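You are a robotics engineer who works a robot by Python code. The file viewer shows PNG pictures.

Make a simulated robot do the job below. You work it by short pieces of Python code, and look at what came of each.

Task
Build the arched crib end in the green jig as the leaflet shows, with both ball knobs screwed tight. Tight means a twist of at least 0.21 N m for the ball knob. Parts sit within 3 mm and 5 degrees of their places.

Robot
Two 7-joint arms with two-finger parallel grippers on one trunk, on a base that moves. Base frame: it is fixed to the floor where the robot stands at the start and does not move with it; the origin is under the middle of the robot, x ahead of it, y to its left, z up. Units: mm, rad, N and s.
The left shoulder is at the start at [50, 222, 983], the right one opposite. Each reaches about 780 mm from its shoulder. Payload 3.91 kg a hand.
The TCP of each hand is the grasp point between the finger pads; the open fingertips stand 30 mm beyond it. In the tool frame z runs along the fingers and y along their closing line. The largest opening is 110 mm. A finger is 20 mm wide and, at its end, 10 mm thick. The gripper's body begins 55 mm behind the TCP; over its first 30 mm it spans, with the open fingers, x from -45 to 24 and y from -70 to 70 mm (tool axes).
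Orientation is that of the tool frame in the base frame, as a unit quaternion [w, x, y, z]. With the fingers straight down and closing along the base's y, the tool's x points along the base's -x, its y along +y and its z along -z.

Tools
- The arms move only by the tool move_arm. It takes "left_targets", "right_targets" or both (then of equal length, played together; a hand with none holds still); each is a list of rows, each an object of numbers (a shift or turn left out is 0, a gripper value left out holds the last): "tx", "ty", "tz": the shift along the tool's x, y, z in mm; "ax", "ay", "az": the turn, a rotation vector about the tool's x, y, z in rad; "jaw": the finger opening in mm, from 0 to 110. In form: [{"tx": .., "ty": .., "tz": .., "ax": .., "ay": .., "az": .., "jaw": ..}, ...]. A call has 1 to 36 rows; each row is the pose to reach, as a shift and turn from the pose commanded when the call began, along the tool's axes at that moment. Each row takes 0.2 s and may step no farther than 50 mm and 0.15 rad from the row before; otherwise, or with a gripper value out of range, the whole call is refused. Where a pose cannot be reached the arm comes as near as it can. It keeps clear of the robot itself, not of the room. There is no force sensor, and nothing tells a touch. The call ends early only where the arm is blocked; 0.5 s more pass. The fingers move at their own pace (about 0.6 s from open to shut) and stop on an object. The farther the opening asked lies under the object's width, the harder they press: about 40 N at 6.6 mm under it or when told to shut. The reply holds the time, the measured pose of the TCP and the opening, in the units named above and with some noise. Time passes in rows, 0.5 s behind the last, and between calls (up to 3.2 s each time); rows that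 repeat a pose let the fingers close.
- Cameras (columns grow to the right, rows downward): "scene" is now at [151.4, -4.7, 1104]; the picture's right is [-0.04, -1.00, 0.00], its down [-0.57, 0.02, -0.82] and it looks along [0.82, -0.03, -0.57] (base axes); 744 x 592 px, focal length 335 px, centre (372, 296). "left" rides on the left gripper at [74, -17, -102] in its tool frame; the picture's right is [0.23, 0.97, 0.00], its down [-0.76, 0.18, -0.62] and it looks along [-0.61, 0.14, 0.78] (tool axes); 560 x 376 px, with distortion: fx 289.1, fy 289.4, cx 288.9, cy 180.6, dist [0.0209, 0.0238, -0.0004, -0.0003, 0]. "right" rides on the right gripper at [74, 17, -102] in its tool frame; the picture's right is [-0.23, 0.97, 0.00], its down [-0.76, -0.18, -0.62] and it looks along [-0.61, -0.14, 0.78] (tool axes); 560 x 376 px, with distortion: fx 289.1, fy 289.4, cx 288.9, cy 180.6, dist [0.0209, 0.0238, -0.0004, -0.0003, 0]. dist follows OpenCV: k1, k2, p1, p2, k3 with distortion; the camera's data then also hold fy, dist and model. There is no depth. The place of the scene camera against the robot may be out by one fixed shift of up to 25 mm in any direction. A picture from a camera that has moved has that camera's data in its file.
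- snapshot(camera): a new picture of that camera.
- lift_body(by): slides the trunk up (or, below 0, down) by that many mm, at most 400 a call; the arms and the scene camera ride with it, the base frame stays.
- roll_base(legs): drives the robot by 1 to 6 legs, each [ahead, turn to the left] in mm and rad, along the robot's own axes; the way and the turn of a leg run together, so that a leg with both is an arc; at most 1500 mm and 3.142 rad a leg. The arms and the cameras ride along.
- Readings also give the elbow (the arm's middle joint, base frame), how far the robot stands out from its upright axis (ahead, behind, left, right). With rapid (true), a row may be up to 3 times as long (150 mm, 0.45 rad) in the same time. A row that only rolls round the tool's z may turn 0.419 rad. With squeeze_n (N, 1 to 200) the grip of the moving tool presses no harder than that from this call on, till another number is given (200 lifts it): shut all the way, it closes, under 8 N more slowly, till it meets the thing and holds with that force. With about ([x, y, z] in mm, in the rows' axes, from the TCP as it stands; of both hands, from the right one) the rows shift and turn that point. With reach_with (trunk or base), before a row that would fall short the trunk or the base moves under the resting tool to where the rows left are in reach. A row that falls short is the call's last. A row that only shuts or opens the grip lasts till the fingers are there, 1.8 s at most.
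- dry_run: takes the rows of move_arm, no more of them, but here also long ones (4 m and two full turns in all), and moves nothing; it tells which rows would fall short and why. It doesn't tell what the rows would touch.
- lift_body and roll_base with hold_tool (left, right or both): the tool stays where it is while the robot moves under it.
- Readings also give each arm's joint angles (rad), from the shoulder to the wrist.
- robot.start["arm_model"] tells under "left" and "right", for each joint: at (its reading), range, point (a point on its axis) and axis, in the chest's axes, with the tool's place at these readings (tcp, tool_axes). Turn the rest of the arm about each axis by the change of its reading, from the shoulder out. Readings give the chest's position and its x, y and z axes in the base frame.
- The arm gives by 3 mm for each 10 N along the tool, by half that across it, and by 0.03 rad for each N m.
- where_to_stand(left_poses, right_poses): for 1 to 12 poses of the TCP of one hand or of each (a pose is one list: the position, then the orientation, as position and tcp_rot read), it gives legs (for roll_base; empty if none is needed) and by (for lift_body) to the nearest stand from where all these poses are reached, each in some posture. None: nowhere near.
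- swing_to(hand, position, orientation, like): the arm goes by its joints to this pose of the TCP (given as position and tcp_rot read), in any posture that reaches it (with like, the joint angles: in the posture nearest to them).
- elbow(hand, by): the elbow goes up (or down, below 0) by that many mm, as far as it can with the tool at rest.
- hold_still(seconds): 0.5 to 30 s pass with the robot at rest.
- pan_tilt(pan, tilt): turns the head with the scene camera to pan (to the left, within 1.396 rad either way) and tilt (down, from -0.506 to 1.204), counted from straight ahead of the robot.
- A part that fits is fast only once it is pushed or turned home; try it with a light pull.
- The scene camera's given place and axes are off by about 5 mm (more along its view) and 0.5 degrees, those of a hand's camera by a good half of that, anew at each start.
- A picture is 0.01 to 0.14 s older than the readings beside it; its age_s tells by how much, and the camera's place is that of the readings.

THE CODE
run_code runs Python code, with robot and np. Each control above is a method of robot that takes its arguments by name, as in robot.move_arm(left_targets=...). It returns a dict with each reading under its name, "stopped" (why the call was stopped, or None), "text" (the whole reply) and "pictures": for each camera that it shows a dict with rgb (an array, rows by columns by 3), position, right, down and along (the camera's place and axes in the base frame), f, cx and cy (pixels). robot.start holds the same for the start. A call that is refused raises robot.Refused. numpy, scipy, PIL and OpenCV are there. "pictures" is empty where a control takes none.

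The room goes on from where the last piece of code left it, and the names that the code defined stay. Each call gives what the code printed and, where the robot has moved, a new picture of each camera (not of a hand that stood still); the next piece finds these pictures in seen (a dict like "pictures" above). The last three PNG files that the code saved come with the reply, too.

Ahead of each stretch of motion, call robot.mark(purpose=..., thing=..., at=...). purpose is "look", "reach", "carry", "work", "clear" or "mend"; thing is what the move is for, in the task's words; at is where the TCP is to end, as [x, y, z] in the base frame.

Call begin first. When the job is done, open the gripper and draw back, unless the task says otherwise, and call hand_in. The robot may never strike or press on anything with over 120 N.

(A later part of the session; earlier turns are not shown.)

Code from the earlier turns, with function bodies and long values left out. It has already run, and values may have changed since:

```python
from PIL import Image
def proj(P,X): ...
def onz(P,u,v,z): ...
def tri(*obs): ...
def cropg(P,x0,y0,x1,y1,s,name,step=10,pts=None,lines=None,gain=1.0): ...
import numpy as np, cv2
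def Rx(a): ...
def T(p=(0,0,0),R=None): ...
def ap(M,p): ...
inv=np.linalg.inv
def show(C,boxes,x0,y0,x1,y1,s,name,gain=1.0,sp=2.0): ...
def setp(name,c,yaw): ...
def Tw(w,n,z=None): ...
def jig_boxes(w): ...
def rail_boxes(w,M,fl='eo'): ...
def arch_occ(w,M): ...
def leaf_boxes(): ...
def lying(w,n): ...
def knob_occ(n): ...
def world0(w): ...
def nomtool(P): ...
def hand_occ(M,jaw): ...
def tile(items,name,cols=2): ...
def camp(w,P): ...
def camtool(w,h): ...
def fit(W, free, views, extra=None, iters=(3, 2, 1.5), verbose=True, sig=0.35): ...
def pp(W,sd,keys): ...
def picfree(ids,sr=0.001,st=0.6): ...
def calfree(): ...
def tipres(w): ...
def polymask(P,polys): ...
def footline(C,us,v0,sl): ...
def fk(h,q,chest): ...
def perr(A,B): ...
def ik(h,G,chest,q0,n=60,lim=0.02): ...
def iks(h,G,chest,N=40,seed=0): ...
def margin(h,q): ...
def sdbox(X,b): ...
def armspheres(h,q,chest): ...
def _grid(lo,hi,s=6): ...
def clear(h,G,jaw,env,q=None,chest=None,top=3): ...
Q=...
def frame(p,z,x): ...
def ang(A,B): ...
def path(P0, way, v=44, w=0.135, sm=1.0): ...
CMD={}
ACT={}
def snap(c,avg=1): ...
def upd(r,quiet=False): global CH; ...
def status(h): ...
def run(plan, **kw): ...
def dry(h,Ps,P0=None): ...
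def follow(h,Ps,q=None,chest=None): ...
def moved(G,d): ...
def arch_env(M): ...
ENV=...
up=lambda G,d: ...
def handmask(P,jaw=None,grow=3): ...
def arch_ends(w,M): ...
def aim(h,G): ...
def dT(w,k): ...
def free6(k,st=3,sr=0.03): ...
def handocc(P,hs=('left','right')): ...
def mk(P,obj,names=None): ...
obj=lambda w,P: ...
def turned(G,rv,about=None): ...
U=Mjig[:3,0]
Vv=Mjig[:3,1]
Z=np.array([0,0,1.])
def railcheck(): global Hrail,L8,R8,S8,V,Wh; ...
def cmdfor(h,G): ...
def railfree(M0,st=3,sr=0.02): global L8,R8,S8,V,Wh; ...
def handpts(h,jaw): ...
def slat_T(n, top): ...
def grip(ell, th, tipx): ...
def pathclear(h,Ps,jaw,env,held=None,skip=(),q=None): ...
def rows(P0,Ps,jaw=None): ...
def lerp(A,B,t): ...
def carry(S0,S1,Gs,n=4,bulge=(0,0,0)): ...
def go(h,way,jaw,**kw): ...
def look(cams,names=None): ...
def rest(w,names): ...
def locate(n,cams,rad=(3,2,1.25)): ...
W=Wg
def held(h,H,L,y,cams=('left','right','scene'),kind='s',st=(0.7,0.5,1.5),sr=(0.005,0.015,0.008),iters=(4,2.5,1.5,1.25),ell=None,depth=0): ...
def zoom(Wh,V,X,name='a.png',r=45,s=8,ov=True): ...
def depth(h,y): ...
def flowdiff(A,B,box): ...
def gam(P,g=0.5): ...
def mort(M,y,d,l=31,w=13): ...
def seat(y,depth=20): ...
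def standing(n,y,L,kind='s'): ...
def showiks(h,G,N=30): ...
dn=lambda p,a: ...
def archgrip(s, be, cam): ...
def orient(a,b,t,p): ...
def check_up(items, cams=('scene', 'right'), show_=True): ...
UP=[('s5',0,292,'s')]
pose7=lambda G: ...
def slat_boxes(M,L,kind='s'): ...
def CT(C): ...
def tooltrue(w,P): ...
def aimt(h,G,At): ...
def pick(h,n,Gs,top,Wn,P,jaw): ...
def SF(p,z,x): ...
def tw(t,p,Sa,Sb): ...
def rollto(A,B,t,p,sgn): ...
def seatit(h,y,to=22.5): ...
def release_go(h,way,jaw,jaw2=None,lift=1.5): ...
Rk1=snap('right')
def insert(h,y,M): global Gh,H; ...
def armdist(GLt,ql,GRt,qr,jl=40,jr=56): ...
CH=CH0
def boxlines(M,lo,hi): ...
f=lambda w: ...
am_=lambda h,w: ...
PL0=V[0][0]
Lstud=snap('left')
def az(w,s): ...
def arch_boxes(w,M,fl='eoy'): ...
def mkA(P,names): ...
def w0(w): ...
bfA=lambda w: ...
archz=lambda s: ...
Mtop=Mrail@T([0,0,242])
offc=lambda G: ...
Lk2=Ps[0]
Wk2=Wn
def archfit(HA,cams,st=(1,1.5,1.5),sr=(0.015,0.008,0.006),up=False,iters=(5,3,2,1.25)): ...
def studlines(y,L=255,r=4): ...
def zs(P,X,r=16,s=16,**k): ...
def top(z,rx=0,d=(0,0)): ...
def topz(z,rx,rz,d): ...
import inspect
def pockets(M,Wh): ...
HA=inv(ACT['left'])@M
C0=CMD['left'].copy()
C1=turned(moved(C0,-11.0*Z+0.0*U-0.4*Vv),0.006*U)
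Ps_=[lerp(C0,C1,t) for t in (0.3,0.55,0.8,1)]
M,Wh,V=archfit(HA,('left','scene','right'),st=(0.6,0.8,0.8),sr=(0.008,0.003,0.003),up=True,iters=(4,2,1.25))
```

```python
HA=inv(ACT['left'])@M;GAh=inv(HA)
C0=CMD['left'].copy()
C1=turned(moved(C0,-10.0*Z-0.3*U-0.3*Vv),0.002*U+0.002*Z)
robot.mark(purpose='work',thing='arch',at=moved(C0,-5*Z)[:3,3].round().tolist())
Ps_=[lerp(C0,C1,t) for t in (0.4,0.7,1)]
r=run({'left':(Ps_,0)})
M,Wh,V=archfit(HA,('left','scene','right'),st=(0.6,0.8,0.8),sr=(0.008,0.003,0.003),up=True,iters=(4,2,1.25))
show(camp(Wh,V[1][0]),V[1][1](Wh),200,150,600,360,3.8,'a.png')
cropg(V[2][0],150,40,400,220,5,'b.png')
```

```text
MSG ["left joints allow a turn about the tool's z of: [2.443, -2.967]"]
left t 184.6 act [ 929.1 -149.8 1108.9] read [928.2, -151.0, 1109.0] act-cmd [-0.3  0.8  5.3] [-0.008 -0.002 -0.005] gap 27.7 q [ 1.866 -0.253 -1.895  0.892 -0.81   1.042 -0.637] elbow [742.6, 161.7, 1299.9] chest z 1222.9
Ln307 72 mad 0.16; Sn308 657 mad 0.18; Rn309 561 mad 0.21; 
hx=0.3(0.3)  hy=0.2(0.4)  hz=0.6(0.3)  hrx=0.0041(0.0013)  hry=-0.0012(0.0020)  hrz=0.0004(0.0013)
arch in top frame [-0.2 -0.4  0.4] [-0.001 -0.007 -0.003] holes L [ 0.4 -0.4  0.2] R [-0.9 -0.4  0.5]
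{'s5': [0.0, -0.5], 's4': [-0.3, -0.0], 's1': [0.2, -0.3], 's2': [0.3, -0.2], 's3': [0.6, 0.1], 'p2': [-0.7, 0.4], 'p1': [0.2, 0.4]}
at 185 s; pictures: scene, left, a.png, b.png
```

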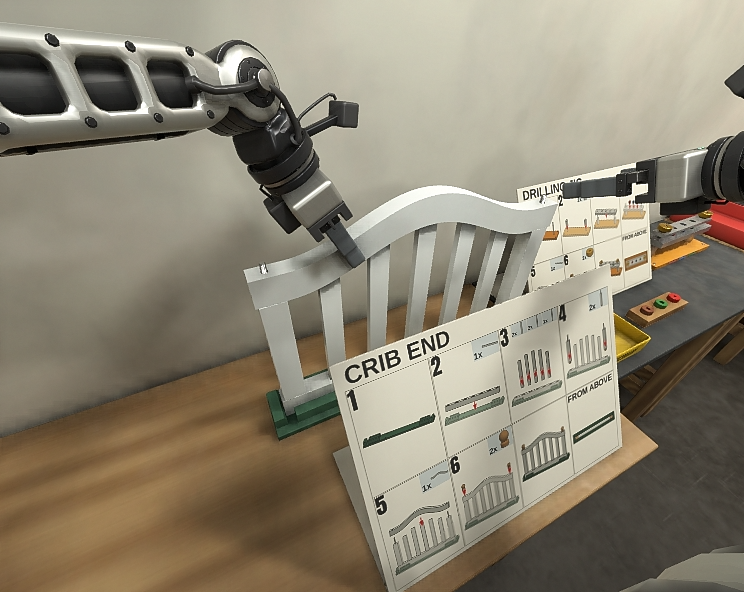

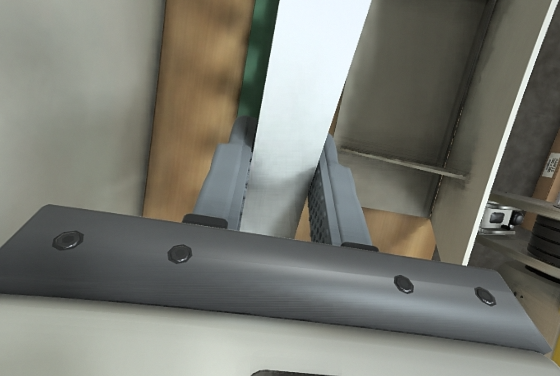

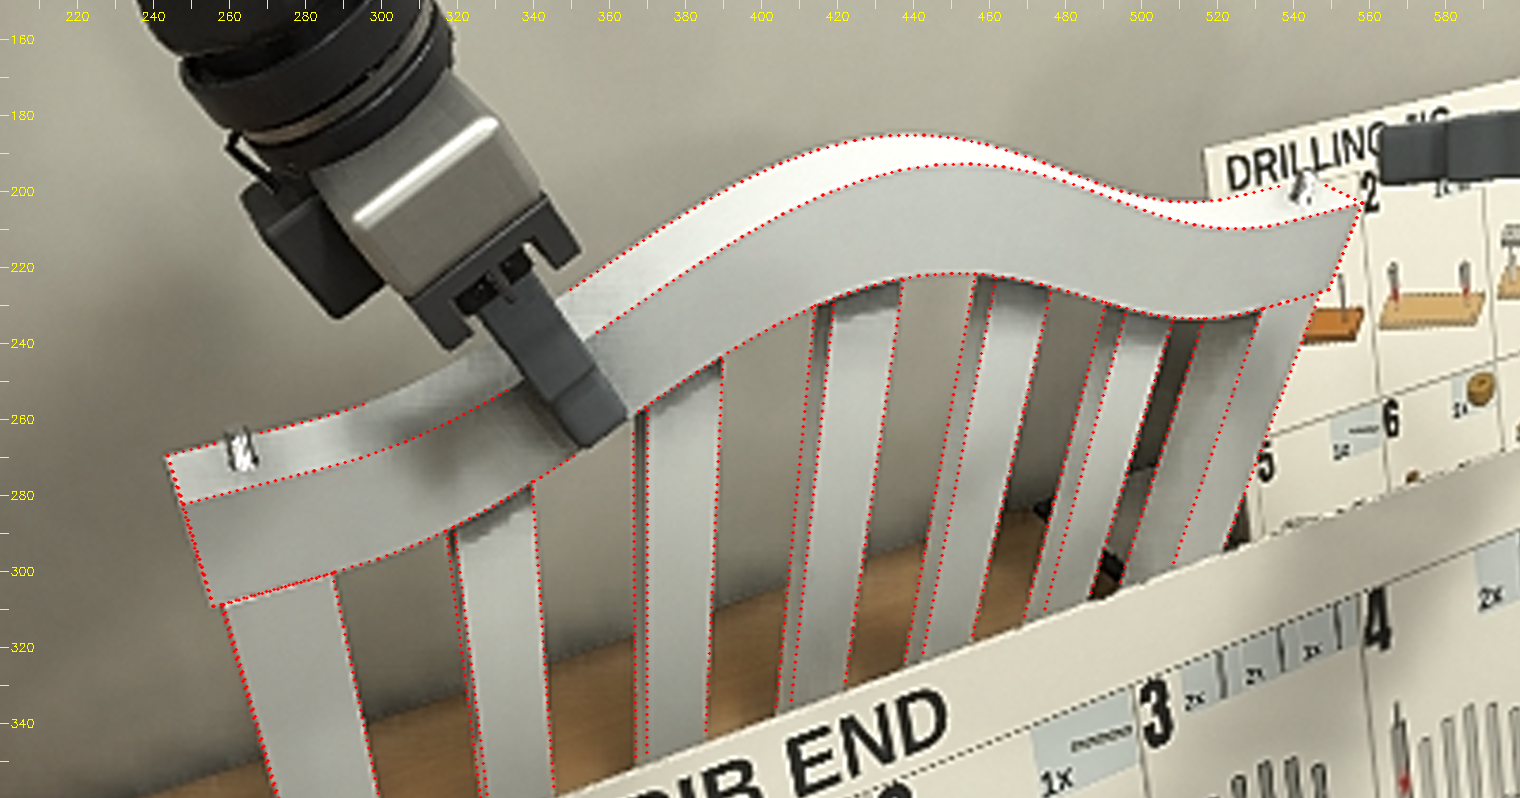

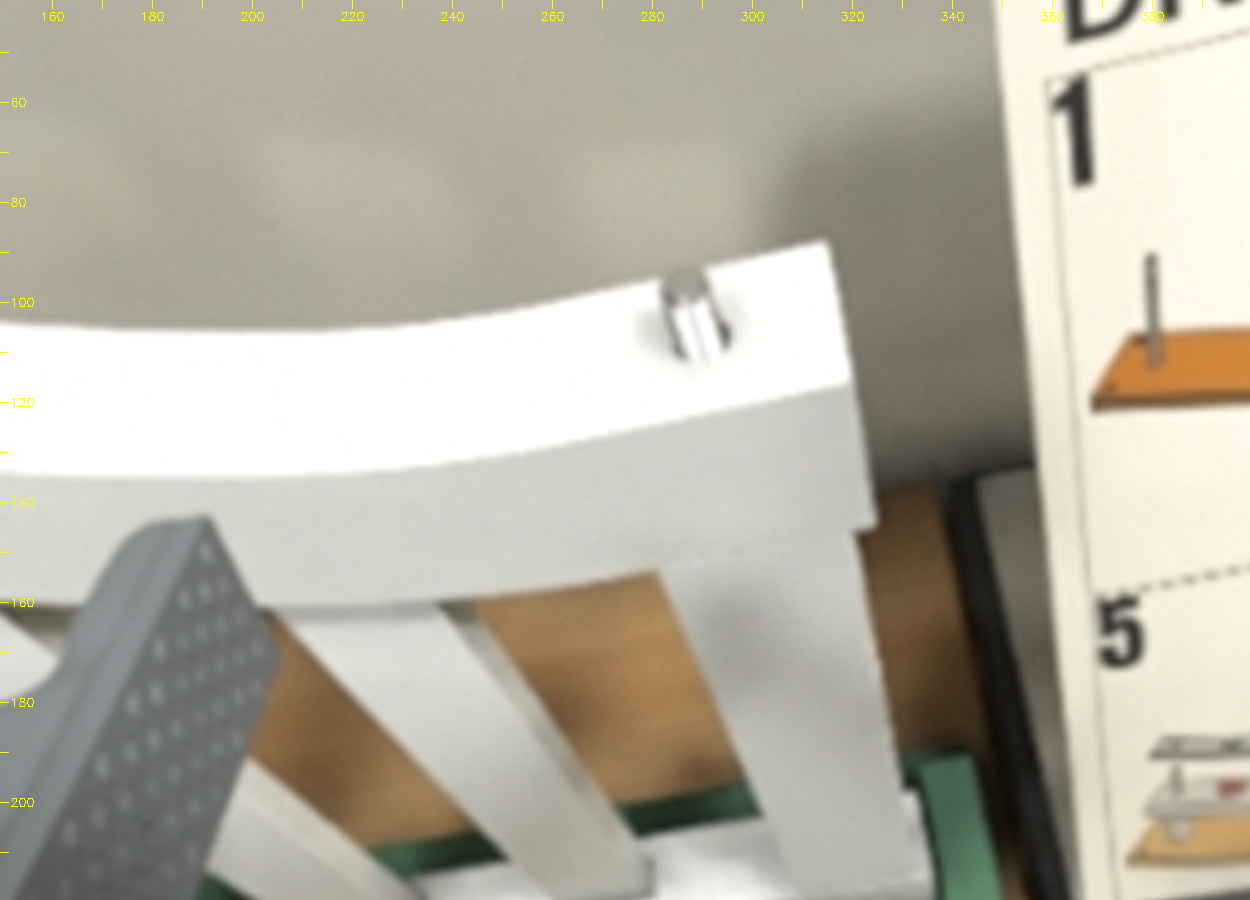

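```python
Mdone=M.copy()
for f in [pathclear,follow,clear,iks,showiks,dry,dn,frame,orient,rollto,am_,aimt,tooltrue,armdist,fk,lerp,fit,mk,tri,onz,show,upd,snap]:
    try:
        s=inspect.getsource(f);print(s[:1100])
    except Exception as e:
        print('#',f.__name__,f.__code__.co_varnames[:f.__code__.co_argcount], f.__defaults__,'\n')
print(ENV.keys() if isinstance(ENV,dict) else [e[0] for e in ENV])
print([k for k in W if k.startswith('k')],{k:round(W[k],1) for k in W if k.startswith('k')})
```

```text
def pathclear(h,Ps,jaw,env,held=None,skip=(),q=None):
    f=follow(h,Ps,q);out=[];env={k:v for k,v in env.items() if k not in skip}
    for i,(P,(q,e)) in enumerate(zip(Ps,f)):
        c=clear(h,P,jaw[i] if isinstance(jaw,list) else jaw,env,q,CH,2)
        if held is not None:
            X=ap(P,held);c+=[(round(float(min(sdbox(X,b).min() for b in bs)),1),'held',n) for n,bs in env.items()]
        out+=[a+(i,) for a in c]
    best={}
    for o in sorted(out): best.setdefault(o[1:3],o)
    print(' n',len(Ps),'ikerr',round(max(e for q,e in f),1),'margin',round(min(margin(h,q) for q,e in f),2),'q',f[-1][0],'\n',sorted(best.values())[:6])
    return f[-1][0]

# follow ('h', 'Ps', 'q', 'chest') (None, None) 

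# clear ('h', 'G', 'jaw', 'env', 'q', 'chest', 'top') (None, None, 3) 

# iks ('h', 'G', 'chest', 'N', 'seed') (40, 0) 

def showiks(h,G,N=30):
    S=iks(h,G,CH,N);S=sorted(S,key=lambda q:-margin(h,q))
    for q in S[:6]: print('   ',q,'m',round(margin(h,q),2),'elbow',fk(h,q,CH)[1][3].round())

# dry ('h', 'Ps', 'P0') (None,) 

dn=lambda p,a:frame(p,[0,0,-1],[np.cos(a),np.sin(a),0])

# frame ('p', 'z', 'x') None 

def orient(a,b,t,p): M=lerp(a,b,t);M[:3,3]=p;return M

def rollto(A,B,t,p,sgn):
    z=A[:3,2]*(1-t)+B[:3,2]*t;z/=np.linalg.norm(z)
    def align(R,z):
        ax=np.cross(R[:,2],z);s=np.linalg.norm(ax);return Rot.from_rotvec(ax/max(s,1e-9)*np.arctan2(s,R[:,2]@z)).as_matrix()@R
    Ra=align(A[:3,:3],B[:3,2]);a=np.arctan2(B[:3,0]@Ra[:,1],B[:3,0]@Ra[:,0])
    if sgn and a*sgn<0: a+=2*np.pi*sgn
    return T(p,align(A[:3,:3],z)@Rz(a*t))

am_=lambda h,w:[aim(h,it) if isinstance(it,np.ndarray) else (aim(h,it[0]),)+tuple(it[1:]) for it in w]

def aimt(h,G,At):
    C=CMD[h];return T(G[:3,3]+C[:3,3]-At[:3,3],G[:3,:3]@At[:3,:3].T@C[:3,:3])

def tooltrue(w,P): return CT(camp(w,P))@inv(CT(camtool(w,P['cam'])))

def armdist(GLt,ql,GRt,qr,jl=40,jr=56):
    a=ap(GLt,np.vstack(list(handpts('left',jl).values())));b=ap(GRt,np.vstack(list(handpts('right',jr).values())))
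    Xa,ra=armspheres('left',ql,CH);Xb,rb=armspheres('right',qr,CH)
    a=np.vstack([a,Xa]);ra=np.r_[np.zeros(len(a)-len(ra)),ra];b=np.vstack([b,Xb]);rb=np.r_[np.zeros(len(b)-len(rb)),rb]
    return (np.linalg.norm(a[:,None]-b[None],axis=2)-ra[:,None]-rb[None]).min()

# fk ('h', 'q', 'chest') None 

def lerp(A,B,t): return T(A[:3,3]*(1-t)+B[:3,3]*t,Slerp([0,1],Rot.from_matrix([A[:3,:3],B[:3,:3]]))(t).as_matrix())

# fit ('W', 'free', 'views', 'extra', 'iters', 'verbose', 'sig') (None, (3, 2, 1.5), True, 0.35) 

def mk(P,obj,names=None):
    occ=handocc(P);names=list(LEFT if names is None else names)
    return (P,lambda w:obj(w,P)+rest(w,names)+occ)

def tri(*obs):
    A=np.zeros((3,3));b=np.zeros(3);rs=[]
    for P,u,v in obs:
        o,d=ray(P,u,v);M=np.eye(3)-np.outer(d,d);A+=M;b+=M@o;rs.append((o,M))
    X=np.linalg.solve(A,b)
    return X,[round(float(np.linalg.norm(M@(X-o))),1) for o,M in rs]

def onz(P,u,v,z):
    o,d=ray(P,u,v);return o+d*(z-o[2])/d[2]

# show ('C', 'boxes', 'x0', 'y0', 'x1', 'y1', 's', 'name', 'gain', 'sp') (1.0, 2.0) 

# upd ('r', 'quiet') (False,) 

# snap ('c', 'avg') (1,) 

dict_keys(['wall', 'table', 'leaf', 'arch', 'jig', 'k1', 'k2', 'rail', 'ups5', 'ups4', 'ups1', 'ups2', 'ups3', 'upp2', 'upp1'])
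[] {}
at 185 s; pictures: none, as the robot has not moved
```

```python
k1=np.array([624.6,168.3,824]);k2=np.array([872.5,393.3,824])
cropg(Lstud,385,140,470,245,10,'a.png')
for n,P,w in [('Lstud',Lstud,W),('Lk2',Lk2,Wk2),('Rk1',Rk1,W),('PL0',PL0,W)]:
    C=camp(w,P);print(n,C['position'],proj(C,[k1,k2]).round(1),np.linalg.norm(k1-C['position']).round(),np.linalg.norm(k2-C['position']).round())
q=proj(camp(Wk2,Lk2),[k2])[0];cropg(Lk2,int(q[0])-55,int(q[1])-55,int(q[0])+55,int(q[1])+55,8,'b.png')
q=proj(camp(W,Rk1),[k1])[0];cropg(Rk1,int(q[0])-55,int(q[1])-55,int(q[0])+55,int(q[1])+55,8,'c.png')
```

```text
Lstud [776.461 544.397 849.996] [[126.5 187.8]
 [425.5 206. ]] 406.0 181.0
Lk2 [ 940.561  417.463 1029.799] [[ 937.5 -189.4]
 [ 356.9  117.6]] 452.0 218.0
Rk1 [613.18  108.734 853.953] [[250.9 109.8]
 [ 71.7 245.9]] 68.0 386.0
PL0 [783.256 544.385 897.882] [[133.3 149.8]
 [422.7 125.5]] 415.0 190.0
at 185 s; pictures: a.png, b.png, c.png
```

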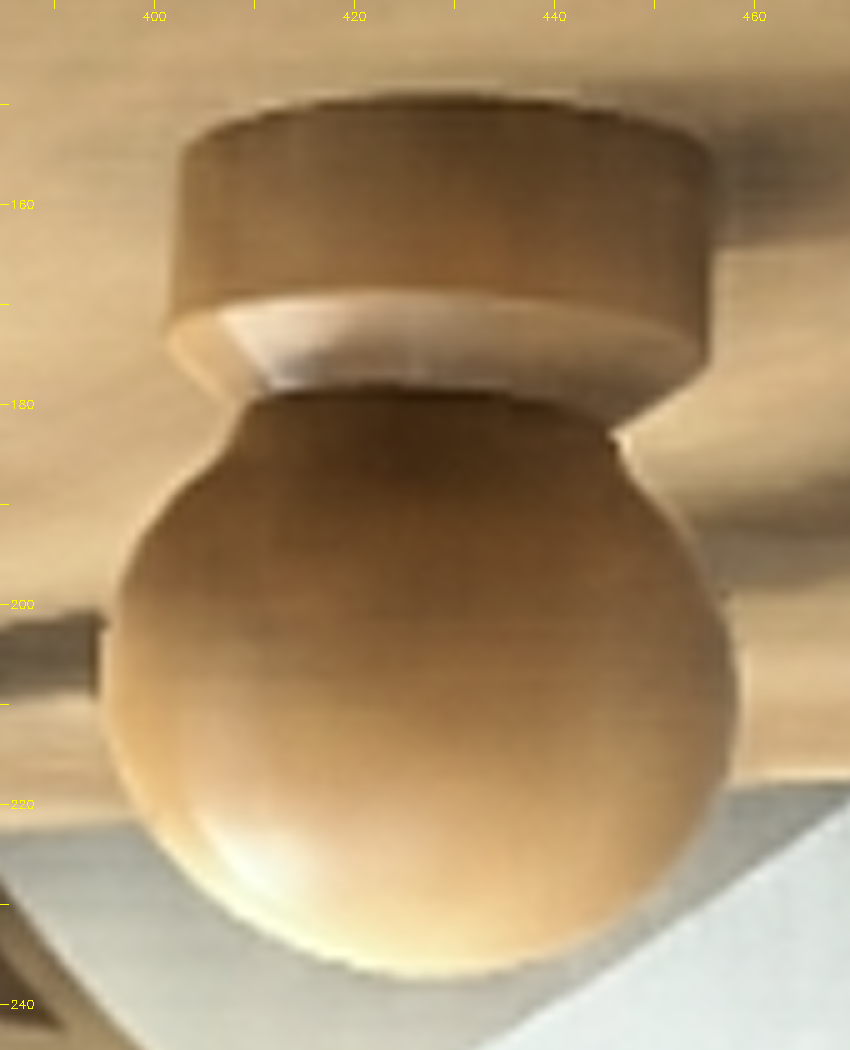

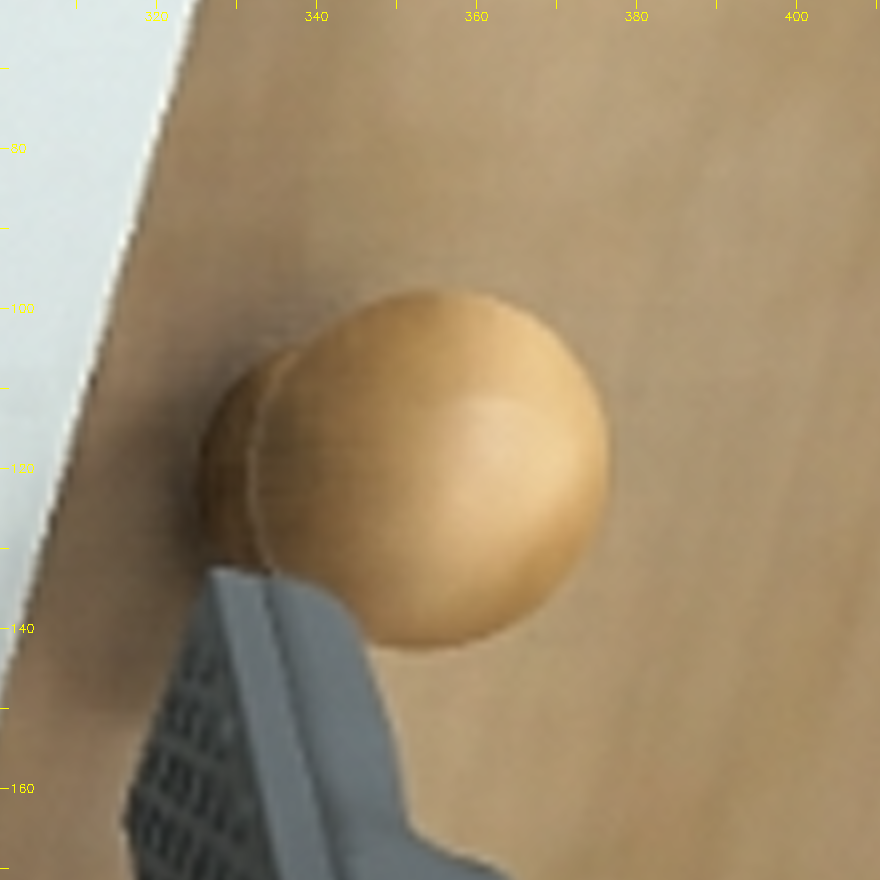

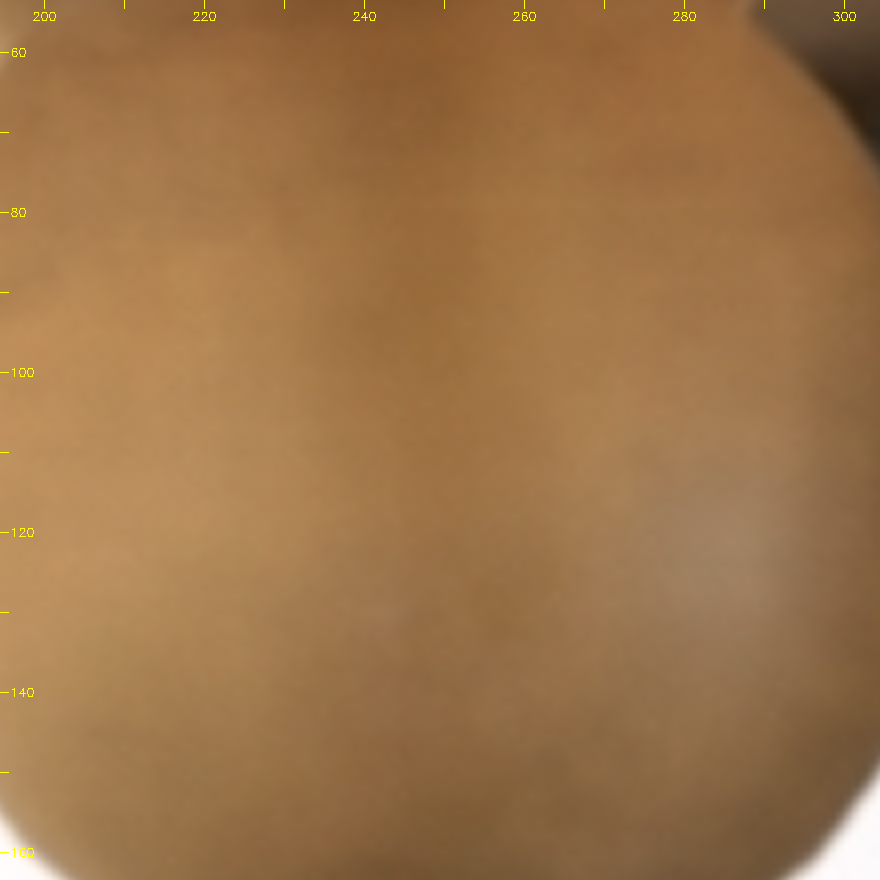

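```python
from scipy.optimize import least_squares
from scipy.ndimage import map_coordinates, gaussian_filter
KS=dict(r=16.3,hc=30.,rf=14.3,hf=12.)
def knobpts(Mk,o,ks,n=72,foot=True):
    # returns 3D silhouette points + outward 3D offset points + visibility; Mk: knob frame (origin at foot base, z up)
    ol=ap(inv(Mk),o);c=np.array([0,0,ks['hc']]);d=c-ol;D=np.linalg.norm(d);d/=D
    e1=np.cross(d,[0.01,0.02,1]);e1/=np.linalg.norm(e1);e2=np.cross(d,e1)
    t=np.linspace(0,2*np.pi,n,endpoint=False);r=ks['r'];s=r/D
    N=np.cos(t)[:,None]*e1+np.sin(t)[:,None]*e2
    X=c-d*r*s+N*r*np.sqrt(1-s*s);ok=X[:,2]>ks['hc']-0.62*r
    XS=[X];NS=[N];OK=[ok]
    if foot:
        rf=ks['rf'];R_=np.c_[np.cos(t),np.sin(t),0*t]
        face=(R_@ol-rf)>0.15*np.linalg.norm(ol[:2])
        XS+=[R_*rf];NS+=[np.tile([0,0,-1.],(n,1))];OK+=[face]
        a0=np.arctan2(ol[1],ol[0]);da=np.arccos(min(1,rf/max(np.linalg.norm(ol[:2]),1e-3)))
        for sg in(1,-1):
            u=np.array([np.cos(a0+sg*da),np.sin(a0+sg*da),0]);zz=np.linspace(1.5,ks['hf']-1.5,6)
            XS+=[u*rf+zz[:,None]*Z];NS+=[np.tile(u,(6,1))];OK+=[np.ones(6,bool)]
    X=np.vstack(XS);N=np.vstack(NS);ok=np.concatenate(OK)
    v=X[n:]-ol;v/=np.linalg.norm(v,axis=1)[:,None]
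    if foot: ok[n:]&=np.linalg.norm(np.cross(v,c-ol),axis=1)>r+1.0
    return ap(Mk,X),ap(Mk,X+0.3*N),ok
def edgemeas(P,C,X,X2,ok,rng,sg=0.8,thr=2.0):
    q=proj(C,X);n=proj(C,X2)-q;n/=np.linalg.norm(n,axis=1)[:,None]+1e-9
    im=P['rgb'].astype(float);H,Wd=im.shape[:2]
    ok=ok&(q[:,0]>3)&(q[:,0]<Wd-4)&(q[:,1]>3)&(q[:,1]<H-4)
    s=np.arange(-rng-1,rng+1.01,0.25);S=q[:,None]+s[None,:,None]*n[:,None]
    pr=np.stack([map_coordinates(gaussian_filter(im[...,k],sg),[S[...,1],S[...,0]],order=3,mode='nearest') for k in range(3)],-1)
    g=np.linalg.norm(np.gradient(pr,0.25,axis=1),axis=2);g2=g*np.exp(-0.5*(s/(rng*1.2))**2)
    i=g2.argmax(1);gi=g[np.arange(len(i)),i]
    ok&=(i>1)&(i<len(s)-2)&(gi>thr)
    ii=np.clip(i,1,len(s)-2);a,b,c_=[g[np.arange(len(i)),ii+k] for k in(-1,0,1)]
    off=s[ii]+0.25*np.clip(0.5*(a-c_)/np.minimum(a-2*b+c_,-1e-6),-1,1)
    return q+off[:,None]*n,n,ok
def kfit(views,x0,sd0,f,rngs=(4,2.5,1.5),vis=None,foot=True):
    # views: [(P,C,idx)], f(x,idx)->(Mk,ks)
    x=np.array(x0,float);x0=x.copy();sd0=np.array(sd0,float)
    for rng in rngs:
        E=[]
        for P,C,k in views:
            Mk,ks=f(x,k);X,X2,ok=knobpts(Mk,C['position'],ks,foot=foot)
            if vis is not None: ok=ok&vis(P,C,X)
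            E.append(edgemeas(P,C,X,X2,ok,rng))
        def res(x):
            o=[]
            for (P,C,k),(e,n,ok) in zip(views,E):
                Mk,ks=f(x,k);X,_,_=knobpts(Mk,C['position'],ks,foot=foot)
                o.append((((proj(C,X)-e)*n).sum(1))[ok]/0.5)
            return o
        def tot(x):
            r=np.concatenate(res(x));r=np.sign(r)*np.sqrt(np.log1p(r*r))
            return np.r_[r,(x-x0)/sd0]
        S=least_squares(tot,x,x_scale=sd0,diff_step=None);x=S.x
    print(' pts',[(len(r),round(float(np.median(np.abs(r))*0.5),2)) if len(r) else 0 for r in res(x)])
    return x,np.sqrt(np.diag(np.linalg.inv(S.jac.T@S.jac)))
def kshow(P,C,Mk,ks,name=None,half=60,s=5,gain=1.0):
    X,X2,ok=knobpts(Mk,C['position'],ks);q=proj(C,[ap(Mk,[0,0,ks['hc']*0.7])])[0].astype(int)
    C2=dict(C);C2['rgb']=P['rgb'];cropg(C2,q[0]-half,q[1]-half,q[0]+half,q[1]+half,s,name,pts=X[ok],gain=gain)
zt=793.9
def f(x,k): return T([x[4+2*k],x[5+2*k],zt]),dict(r=x[0],hc=x[1],rf=x[2],hf=11.)
vw=[(Lstud,camp(W,Lstud),1),(Lk2,camp(Wk2,Lk2),1),(PL0,camp(W,PL0),1),(Lstud,camp(W,Lstud),0),(PL0,camp(W,PL0),0),(Rk1,camp(W,Rk1),0)]
x,sd=kfit(vw,[16.3,30,14.3,0,624.6,168.3,872.5,393.3],[2,3,2,1,5,5,5,5],f,rngs=(6,4,2.5,1.5));print(x.round(2),sd.round(2))
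for i,(P,C,k) in enumerate(vw): kshow(P,C,*f(x,k),name=f'/tmp/t{i}.png',half=[60,40,60,30,30,120][i],s=[4,6,4,8,8,2][i])
ims=[np.array(Image.open(f'/tmp/t{i}.png')) for i in range(6)]
Image.fromarray(np.vstack([np.hstack(ims[:3]),np.hstack(ims[3:])])).save('a.png')
```

```text
pts [(93, 1.19), (75, 1.01), (97, 0.19), (95, 0.33), (94, 0.32), (41, 0.68)]
[ 16.04  30.76  13.91   0.   624.07 164.17 874.8  391.08] [0.04 0.06 0.07 1.   0.05 0.13 0.06 0.07]
at 185 s; pictures: t4.png, t5.png, a.png
```

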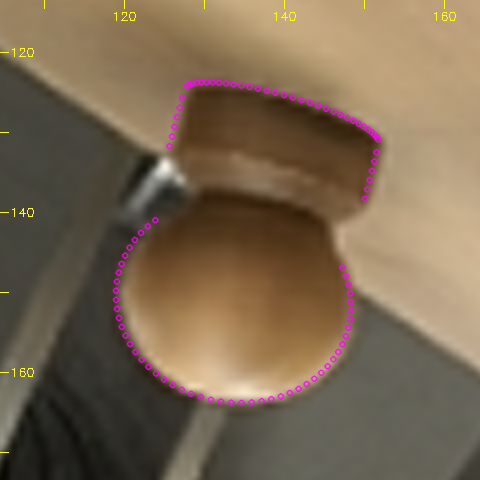

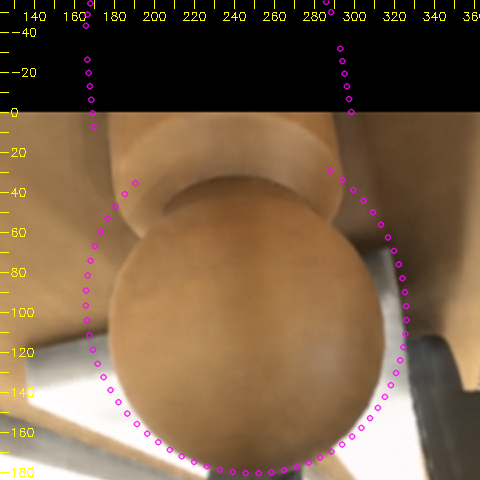

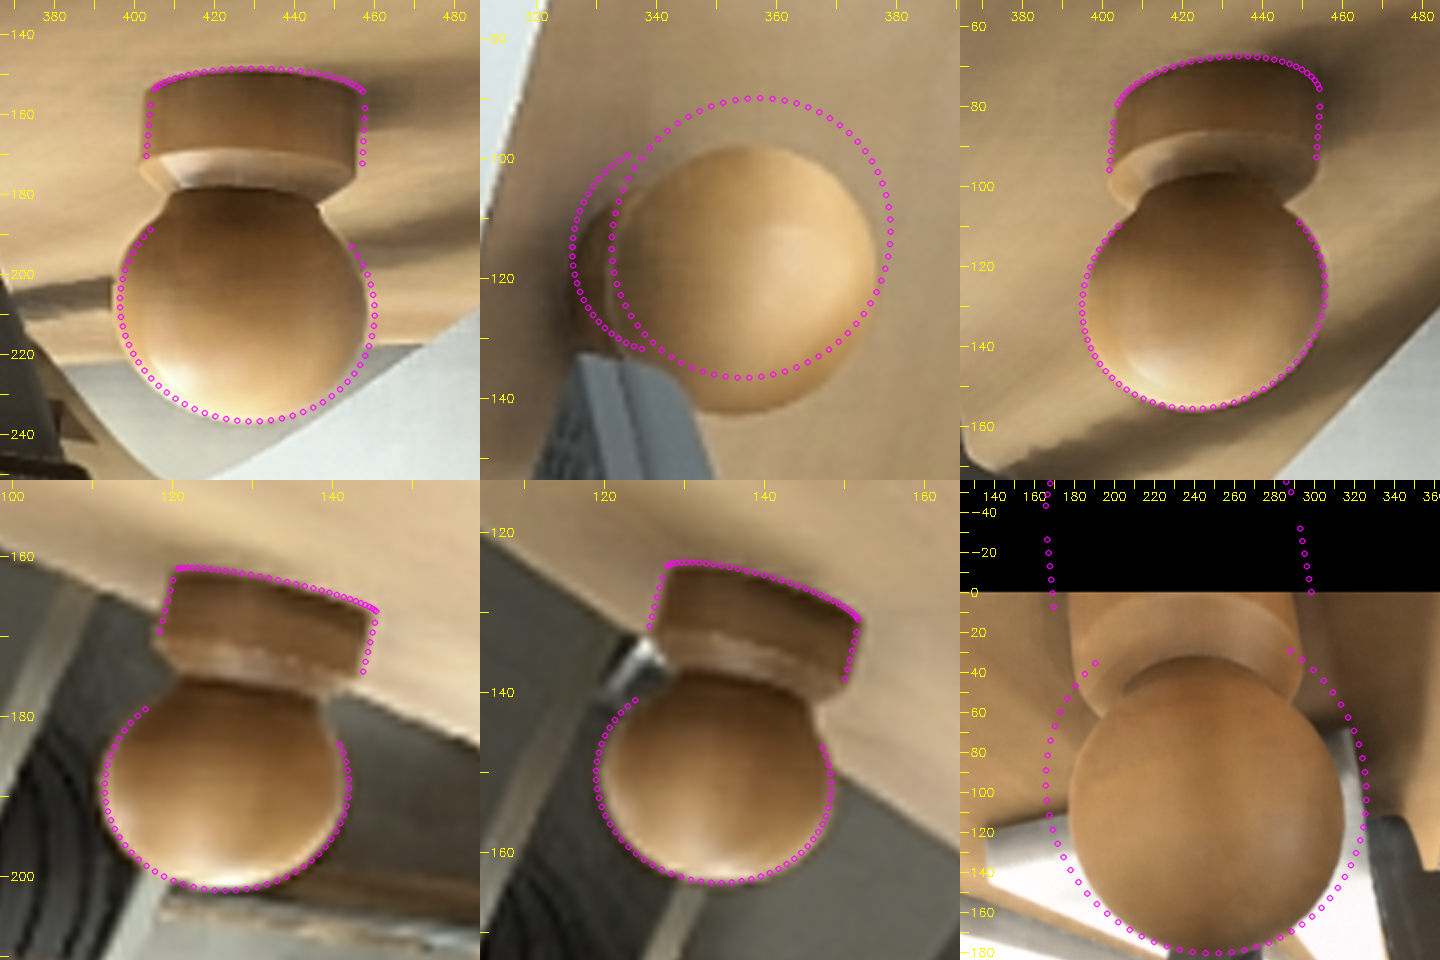

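```python
KS=dict(r=16.,hc=30.5,rf=14.,hf=11.)
f=lambda x,k:(T(x[:3]),KS)
for n,(P,C,k),x0 in zip(['Lstud','Lk2','PL0','Lstud1','PL01','Rk1'],vw,[(873,392),(872,396),(874.8,391),(624,164),(624,164),(625.5,173)]):
    x,sd=kfit([(P,C,k)],[*x0,zt],[5,5,1.0],f,rngs=(6,4,2.5,1.5));print(n,x.round(1),sd.round(2))
SL=ap(Mtop,[0,228.2,42]);SR=ap(Mtop,[0,-228.2,42]);print(SL,SR,CH[:3,3])
print('shoulders',fk('left',Q['left'],CH)[1][1],fk('right',Q['right'],CH)[1][1])
for nm,h,p in[('k2','left',[873,394,836]),('SL','left',SL+[0,0,55]),('k1','right',[625.5,172,836]),('SR','right',SR+[0,0,55])]:
    print(nm);showiks(h,dn(p,0.0),24)
print(Q)
```

```text
pts [(94, 0.16)]
Lstud [873.4 391.5 794.5] [0.16 0.23 0.08]
 pts [(97, 0.18)]
Lk2 [873.6 395.8 791.2] [0.17 0.09 0.5 ]
 pts [(97, 0.11)]
PL0 [874.3 392.1 794.6] [0.15 0.23 0.14]
 pts [(95, 0.18)]
Lstud1 [623.8 164.8 794.2] [0.5  1.22 0.16]
 pts [(94, 0.11)]
PL01 [624.9 164.4 794.2] [0.5  1.16 0.28]
 pts [(66, 0.22)]
Rk1 [626.2 172.5 792.4] [0.03 0.07 0.04]
[ 922.397  -50.077 1089.843] [ 955.527 -505.273 1089.843] [ 434.9   -3.9 1222.9]
shoulders [ 458.847  222.594 1222.9  ] [ 510.281 -218.82  1222.9  ]
k2
    [ 1.527  0.806 -2.224  1.305 -1.396  0.904  0.333] m 0.34 elbow [ 651.  450. 1201.]
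    [ 1.188  0.892 -1.644  1.306  1.425 -1.152 -2.804] m 0.2 elbow [ 619.  462. 1146.]
    [ 1.179  0.893 -1.63   1.305  1.418 -1.157 -2.805] m 0.2 elbow [ 619.  462. 1145.]
    [ 0.71  -0.224  0.825  1.305  2.502  1.684 -0.806] m 0.18 elbow [ 665.  194. 1009.]
    [ 0.483  0.411 -0.129  1.305 -2.71   1.76  -0.107] m 0.15 elbow [589. 355. 990.]
    [ 0.753 -0.259  0.909  1.305  2.426  1.649 -0.851] m 0.14 elbow [ 673.  186. 1018.]
SL
    [ 1.78  -0.213 -1.48   0.857  1.697 -1.739 -2.168] m 0.19 elbow [ 747.  173. 1284.]
    [ 1.733 -0.219 -1.385  0.857  1.593 -1.787 -2.164] m 0.18 elbow [ 749.  172. 1273.]
    [ 1.582 -0.271 -1.073  0.857  1.24  -1.945 -2.19 ] m 0.06 elbow [ 750.  159. 1236.]
    [ 1.561 -0.283 -1.027  0.857  1.185 -1.968 -2.199] m 0.04 elbow [ 750.  156. 1231.]
    [ 1.552 -0.288 -1.006  0.857 -1.982  1.978  0.938] m 0.03 elbow [ 749.  155. 1228.]
k1
    [ 0.279 -0.298 -1.241  1.518  0.179 -1.882 -1.719] m 0.1 elbow [ 581. -105.  957.]
    [ 0.076 -0.381 -1.08   1.517 -0.114 -1.889 -1.946] m 0.02 elbow [525. -89. 955.]
    [ 0.076 -0.381 -1.08   1.518 -0.114 -1.889 -1.946] m 0.02 elbow [525. -89. 955.]
    [ 1.288 -0.381 -2.061  1.517  1.31  -1.188 -1.011] m 0.02 elbow [ 750.  -63. 1139.]
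SR
    [ 1.956  0.224  1.78   0.932 -2.046 -1.569  2.142] m 0.44 elbow [ 785. -273. 1326.]
    [-0.783  2.174  0.489  0.932 -1.011  1.531 -0.165] m 0.37 elbow [ 674. -441. 1336.]
    [-0.749  2.217  0.365  0.932 -0.913  1.491 -0.194] m 0.35 elbow [ 676. -434. 1346.]
    [-0.726  2.261  0.252  0.932 -0.817  1.454 -0.225] m 0.3 elbow [ 678. -427. 1355.]
    [ 1.892  1.127 -1.667  0.931 -1.577  1.808 -0.087] m 0.2 elbow [ 678. -461. 1267.]
    [-0.704  2.376  0.001  0.932  2.573 -1.378  2.824] m 0.18 elbow [ 687. -406. 1374.]
{'left': array([ 1.866, -0.253, -1.895,  0.892, -0.81 ,  1.042, -0.637]), 'right': array([ 2.196,  2.142, -1.813,  1.948, -1.602,  0.848, -0.188])}
at 185 s; pictures: none, as the robot has not moved
```

```python
am=robot.start['arm_model']
for h in ('left','right'): print(h,[j['range'] for j in (am[h]['joints'] if 'joints' in am[h] else am[h].values()) if isinstance(j,dict) and 'range' in j])
print(type(ENV['leaf']),len(ENV['leaf']),ENV['leaf'][0]);print(ENV['k1'])
ENV['arch']=arch_boxes(W,Mdone)
k1=np.array([625.5,170.,824.4]);k2=np.array([873.6,394.,824.4])
S=iks('right',dn(k1+[0,0,12],0.0),CH,120,1)
S=sorted(S,key=lambda q:fk('right',q,CH)[1][3][2])
for q in S: print(q,round(margin('right',q),2),fk('right',q,CH)[1][3].round(),clear('right',dn(k1+[0,0,12],0.0),60,{k:ENV[k] for k in('leaf','table')},q,CH,1))
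```

```text
left []
right []
<class 'list'> 4 (array([[  0.863,  -0.066,   0.501, 630.542],
       [  0.057,   0.998,   0.033, -98.906],
       [ -0.502,   0.   ,   0.865, 797.49 ],
       [  0.   ,   0.   ,   0.   ,   1.   ]]), [0, -424, 0], [3, 1, np.float64(301.13416874196554)], 'o')
[(array([[  1.   ,   0.   ,   0.   , 624.557],
       [  0.   ,   1.   ,   0.   , 168.316],
       [  0.   ,   0.   ,   1.   , 794.   ],
       [  0.   ,   0.   ,   0.   ,   1.   ]]), [-17, -17, 0], [17, 17, 49], 'o')]
[ 0.215 -0.314 -1.19   1.528  0.091 -1.895 -1.789] 0.09 [ 563. -102.  954.] [(12.5, 'fing', 'table')]
[ 0.065 -0.38  -1.074  1.528 -0.126 -1.892 -1.957] 0.02 [523. -90. 954.] [(12.5, 'fing', 'table')]
[ 0.065 -0.38  -1.073  1.528 -0.127 -1.892 -1.958] 0.02 [522. -90. 954.] [(12.5, 'fing', 'table')]
[ 0.064 -0.381 -1.073  1.528 -0.127 -1.892 -1.959] 0.02 [522. -90. 954.] [(12.5, 'fing', 'table')]
[ 0.063 -0.381 -1.072  1.528 -0.129 -1.892 -1.959] 0.02 [522. -90. 954.] [(12.5, 'fing', 'table')]
[ 0.062 -0.381 -1.071  1.528 -0.13  -1.892 -1.961] 0.02 [522. -90. 954.] [(12.5, 'fing', 'table')]
[ 0.359 -0.267 -1.306  1.528  0.291 -1.867 -1.634] 0.13 [ 602. -110.  961.] [(12.5, 'fing', 'table')]
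[ 0.371 -0.265 -1.316  1.527 -2.834  1.863  1.521] 0.03 [ 605. -111.  962.] [(12.5, 'fing', 'table')]
[ 0.389 -0.26  -1.33   1.528  0.331 -1.857 -1.603] 0.14 [ 610. -111.  963.] [(12.5, 'fing', 'table')]
[ 0.405 -0.256 -1.344  1.527 -2.789  1.851  1.555] 0.07 [ 614. -112.  965.] [(12.5, 'fing', 'table')]
[ 0.419 -0.253 -1.354  1.527 -2.772  1.846  1.568] 0.09 [ 618. -112.  966.] [(12.5, 'fing', 'table')]
[ 0.438 -0.249 -1.37   1.528  0.396 -1.839 -1.554] 0.15 [ 623. -113.  968.] [(12.5, 'fing', 'table')]
[ 0.471 -0.243 -1.397  1.528  0.438 -1.826 -1.522] 0.16 [ 631. -113.  971.] [(12.5, 'fing', 'table')]
[ 0.516 -0.237 -1.434  1.527 -2.648  1.805  1.661] 0.16 [ 642. -114.  977.] [(12.5, 'fing', 'table')]
[ 0.53  -0.235 -1.446  1.527 -2.63   1.798  1.674] 0.17 [ 645. -114.  978.] [(12.5, 'fing', 'table')]
[ 0.643 -0.226 -1.538  1.528  0.646 -1.736 -1.371] 0.18 [ 671. -113.  995.] [(10.2, 'arm', 'leaf')]
[ 0.682 -0.226 -1.571  1.527 -2.452  1.712  1.802] 0.18 [ 679. -113. 1001.] [(6.2, 'arm', 'leaf')]
[ 0.689 -0.226 -1.576  1.527 -2.444  1.707  1.808] 0.18 [ 681. -112. 1002.] [(5.6, 'arm', 'leaf')]
[ 0.727 -0.226 -1.608  1.528  0.74  -1.683 -1.305] 0.18 [ 688. -111. 1009.] [(2.3, 'arm', 'leaf')]
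[ 0.773 -0.229 -1.645  1.528  0.79  -1.651 -1.272] 0.17 [ 697. -110. 1018.] [(-1.2, 'arm', 'leaf')]
[ 0.992 -0.264 -1.825  1.528  1.016 -1.476 -1.134] 0.14 [ 731.  -96. 1064.] [(-23.2, 'arm', 'leaf')]
[ 1.011 -0.269 -1.84   1.527 -2.107  1.459  2.017] 0.13 [ 733.  -95. 1069.] [(-23.3, 'arm', 'leaf')]
[ 1.036 -0.276 -1.861  1.528  1.059 -1.437 -1.111] 0.13 [ 736.  -92. 1075.] [(-22.1, 'arm', 'leaf')]
[ 1.073 -0.287 -1.89   1.528 -2.046  1.402  2.049] 0.11 [ 740.  -89. 1084.] [(-17.8, 'arm', 'leaf')]
[ 1.146 -0.313 -1.949  1.527 -1.975  1.333  2.082] 0.09 [ 746.  -81. 1102.] [(-3.1, 'arm', 'leaf')]
[ 1.177 -0.325 -1.973  1.527 -1.945  1.303  2.095] 0.08 [ 748.  -78. 1110.] [(4.6, 'arm', 'leaf')]
[ 1.279 -0.37  -2.053  1.528  1.296 -1.199 -1.01 ] 0.03 [ 751.  -66. 1136.] [(12.5, 'fing', 'table')]
[ 1.295 -0.378 -2.065  1.527 -1.829  1.182  2.137] 0.02 [ 751.  -64. 1140.] [(12.5, 'fing', 'table')]
[ 1.302 -0.381 -2.07   1.527 -1.823  1.176  2.139] 0.02 [ 751.  -63. 1142.] [(12.5, 'fing', 'table')]
[ 1.302 -0.381 -2.07   1.527 -1.823  1.176  2.139] 0.02 [ 751.  -63. 1142.] [(12.5, 'fing', 'table')]
[ 1.302 -0.381 -2.07   1.527 -1.823  1.176  2.139] 0.02 [ 751.  -63. 1142.] [(12.5, 'fing', 'table')]
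[ 1.302 -0.381 -2.07   1.528  1.319 -1.176 -1.003] 0.02 [ 751.  -63. 1142.] [(12.5, 'fing', 'table')]
[ 1.302 -0.381 -2.07   1.528  1.319 -1.176 -1.003] 0.02 [ 751.  -63. 1142.] [(12.5, 'fing', 'table')]
at 185 s; pictures: none, as the robot has not moved
```

```python
C0=moved(CMD['left'],4.8*Z)
zt_=C0[:3,2]
W1=moved(C0,-zt_*50+Z*12)
Gk=dn([k2[0],k2[1],824.4+11.5],0.35)
Hk=moved(Gk,62*Z)
W2=orient(W1,Hk,0.3,[900,10,1175])
W3=orient(W1,Hk,0.8,[872,290,1080])
W4=moved(Hk,50*Z)
PsA=[C0,C0]+path(C0,[(W1,25),W2,W3,W4,(Hk,25)])
JA=[62]*len(PsA)
q=pathclear('left',PsA[3:],62,ENV,skip=())
print(dry('left',PsA))
for P in PsA: print(P[:3,3].round(),end=' ')
```

```text
n 21 ikerr 0.0 margin 0.02 q [ 1.852  0.758 -2.542  1.429 -1.17   0.863  0.652] 
 [(16.9, 'fing', 'arch', 0), (26.5, 'fing', 'k2', 20), (34.5, 'fing', 'ups2', 0), (36.0, 'fing', 'upp1', 4), (61.0, 'fing', 'ups3', 2), (74.0, 'fing', 'table', 20)]
every row is in reach
[ 929. -151. 1108.] [ 929. -151. 1108.] [ 929. -148. 1114.] [ 929. -142. 1130.] [ 927. -130. 1151.] [ 924. -110. 1164.] [ 918.  -80. 1168.] [ 912.  -48. 1171.] [ 905.  -16. 1173.] [ 900.   18. 1170.] [ 895.   56. 1159.] [ 892.   95. 1146.] [ 888.  134. 1133.] [ 884.  173. 1120.] [ 880.  212. 1107.] [ 876.  251. 1093.] [ 873.  286. 1074.] [ 872.  316. 1046.] [ 873.  343. 1013.] [873. 369. 979.] [874. 388. 948.] [874. 394. 922.] [874. 394. 904.] [874. 394. 898.]
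at 185 s; pictures: scene
```

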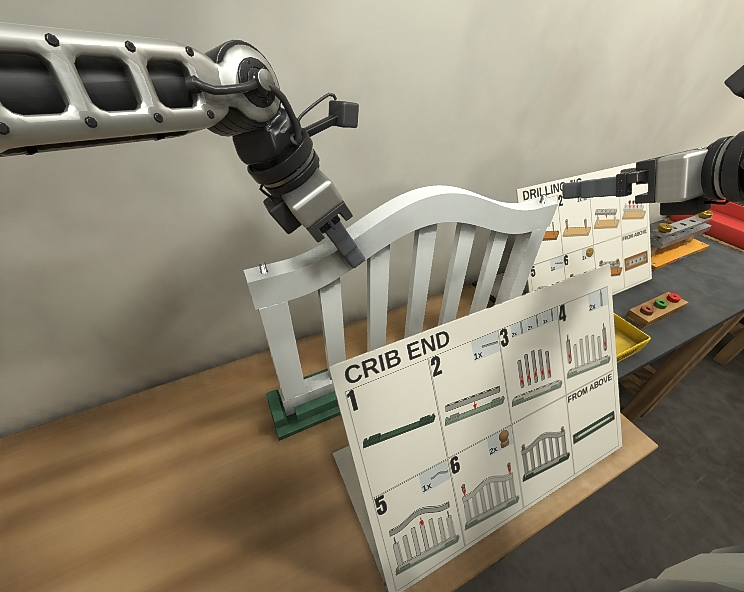

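```python
Pa=[C0,C0]+path(C0,[(W1,25)])
robot.mark(purpose='clear',thing='arch',at=W1[:3,3].round().tolist())
r=run({'left':(Pa,62)})
Pb=path(CMD['left'],[W2,W3,W4,(Hk,25)])
robot.mark(purpose='reach',thing='ball knob',at=Gk[:3,3].round().tolist())
r=run({'left':(Pb,56)})
PK=look(['left'])[0];C=camp(W,PK)
x,sd=kfit([(PK,C,0)],[k2[0],k2[1],793.9],[5,5,1.0],lambda x,k:(T(x[:3]),KS),rngs=(8,5,2.5,1.5));print(x.round(1),sd.round(2))
kshow(PK,C,T(x[:3]),KS,'a.png',half=70,s=6)
```

```text
MSG ["left joints allow a turn about the tool's z of: [2.443, -3.491]"]
left t 187.1 act [ 927.7 -128.5 1164. ] read [925.6, -128.6, 1164.1] act-cmd [ 0.2 -1.1 -0.6] [-0.    -0.004 -0.004] gap 61.6 q [ 1.965 -0.178 -1.854  0.946 -0.78   1.121 -0.625] elbow [736.4, 182.8, 1332.5] chest z 1226.4
MSG ["left joints allow a turn about the tool's z of: [3.665, -2.269]"]
left t 191.5 act [874.1 394.6 896.9] read [873.4, 392.7, 895.6] act-cmd [ 0.5  0.6 -1. ] [ 0.004  0.002 -0.002] gap 56.1 q [ 1.663  0.885 -2.196  1.436 -1.424  1.035  0.726] elbow [634.1, 464.7, 1228.2] chest z 1224.1
 pts [(105, 0.19)]
[872.2 395.  792.2] [0.15 0.09 0.38]
at 191 s; pictures: scene, left, a.png
```

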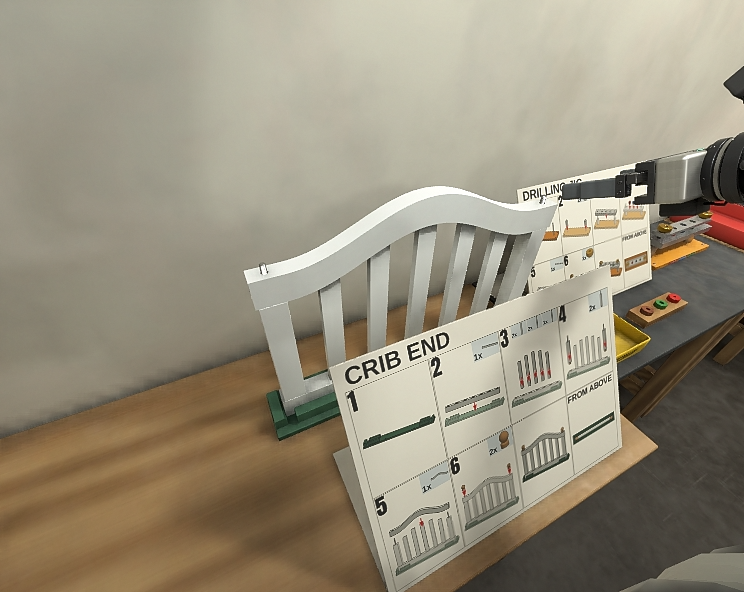

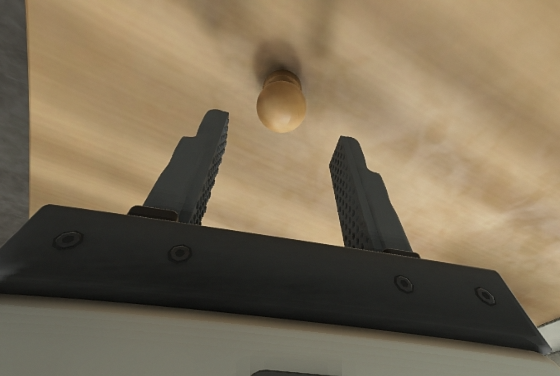

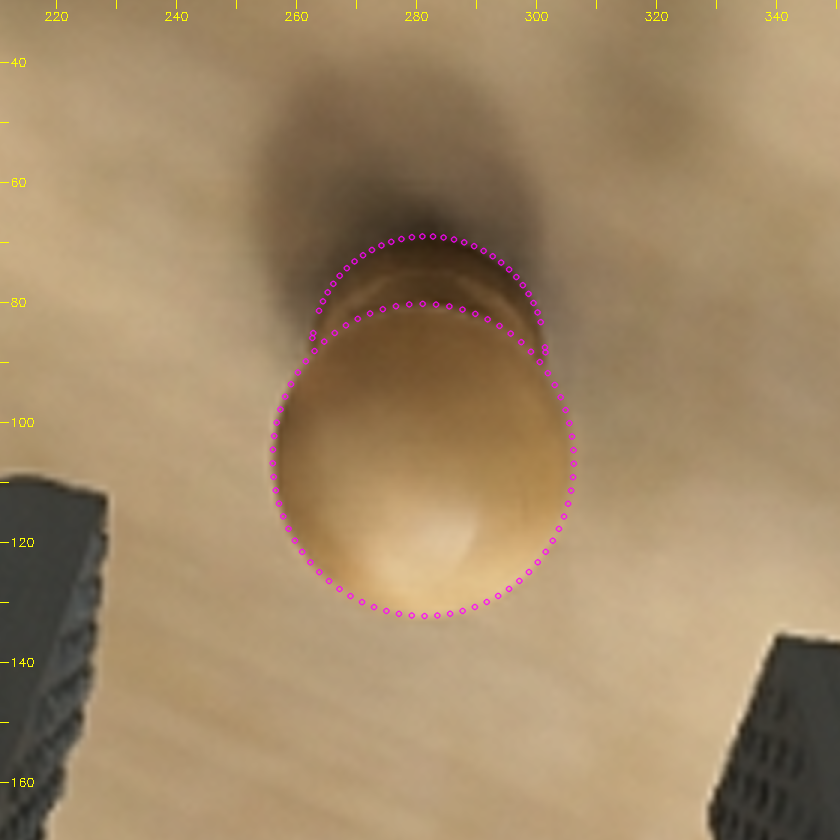

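```python
x,sd=kfit([(PK,C,0)],[872.5,395,15.9],[5,5,1.0],lambda x,k:(T([x[0],x[1],793.9]),dict(KS,r=x[2])),rngs=(4,2.5,1.5));print(x.round(2))
At=tooltrue(W,PK);print((inv(ACT['left'])@At).round(4))
Gk=dn([x[0],x[1],793.9+30.5+12],0.35)
Ck=aimt('left',Gk,At)
Ps_=path(CMD['left'],[(Ck,22)],sm=0.6)
print(len(Ps_))
J=[50]*len(Ps_);J[-1]=44
r=run({'left':(Ps_,J)})
PK2=look(['left'])[0];C=camp(W,PK2);At=tooltrue(W,PK2)
x2,sd=kfit([(PK2,C,0)],[x[0],x[1],793.9,15.9],[3,3,0.7,0.5],lambda x,k:(T(x[:3]),dict(KS,r=x[3])),rngs=(5,2.5,1.5));print(x2.round(2),'ball in tool',ap(inv(At),x2[:3]+[0,0,30.5]).round(2),At[:3,2])
kshow(PK2,C,T(x2[:3]),dict(KS,r=x2[3]),'a.png',half=90,s=5)
```

```text
pts [(107, 0.2)]
[872.73 395.4   15.78]
[[ 1.  0. -0.  0.]
 [ 0.  1. -0. -0.]
 [ 0. -0.  1.  0.]
 [ 0.  0.  0.  1.]]
4
MSG ["left joints allow a turn about the tool's z of: [3.665, -2.269]"]
left t 192.7 act [871.9 395.2 835.6] read [872.4, 393.8, 835.2] act-cmd [-0.3  0.4 -1.8] [-0.004 -0.001 -0.004] gap 43.9 q [ 1.501  0.826 -2.183  1.314 -1.421  0.915  0.684] elbow [647.3, 454.2, 1196.4] chest z 1224.2
 pts [(112, 0.15)]
[871.46 395.15 792.32  16.  ] ball in tool [-0.46 -0.23 12.81] [ 0.002 -0.008 -1.   ]
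at 193 s; pictures: scene, left, a.png
```

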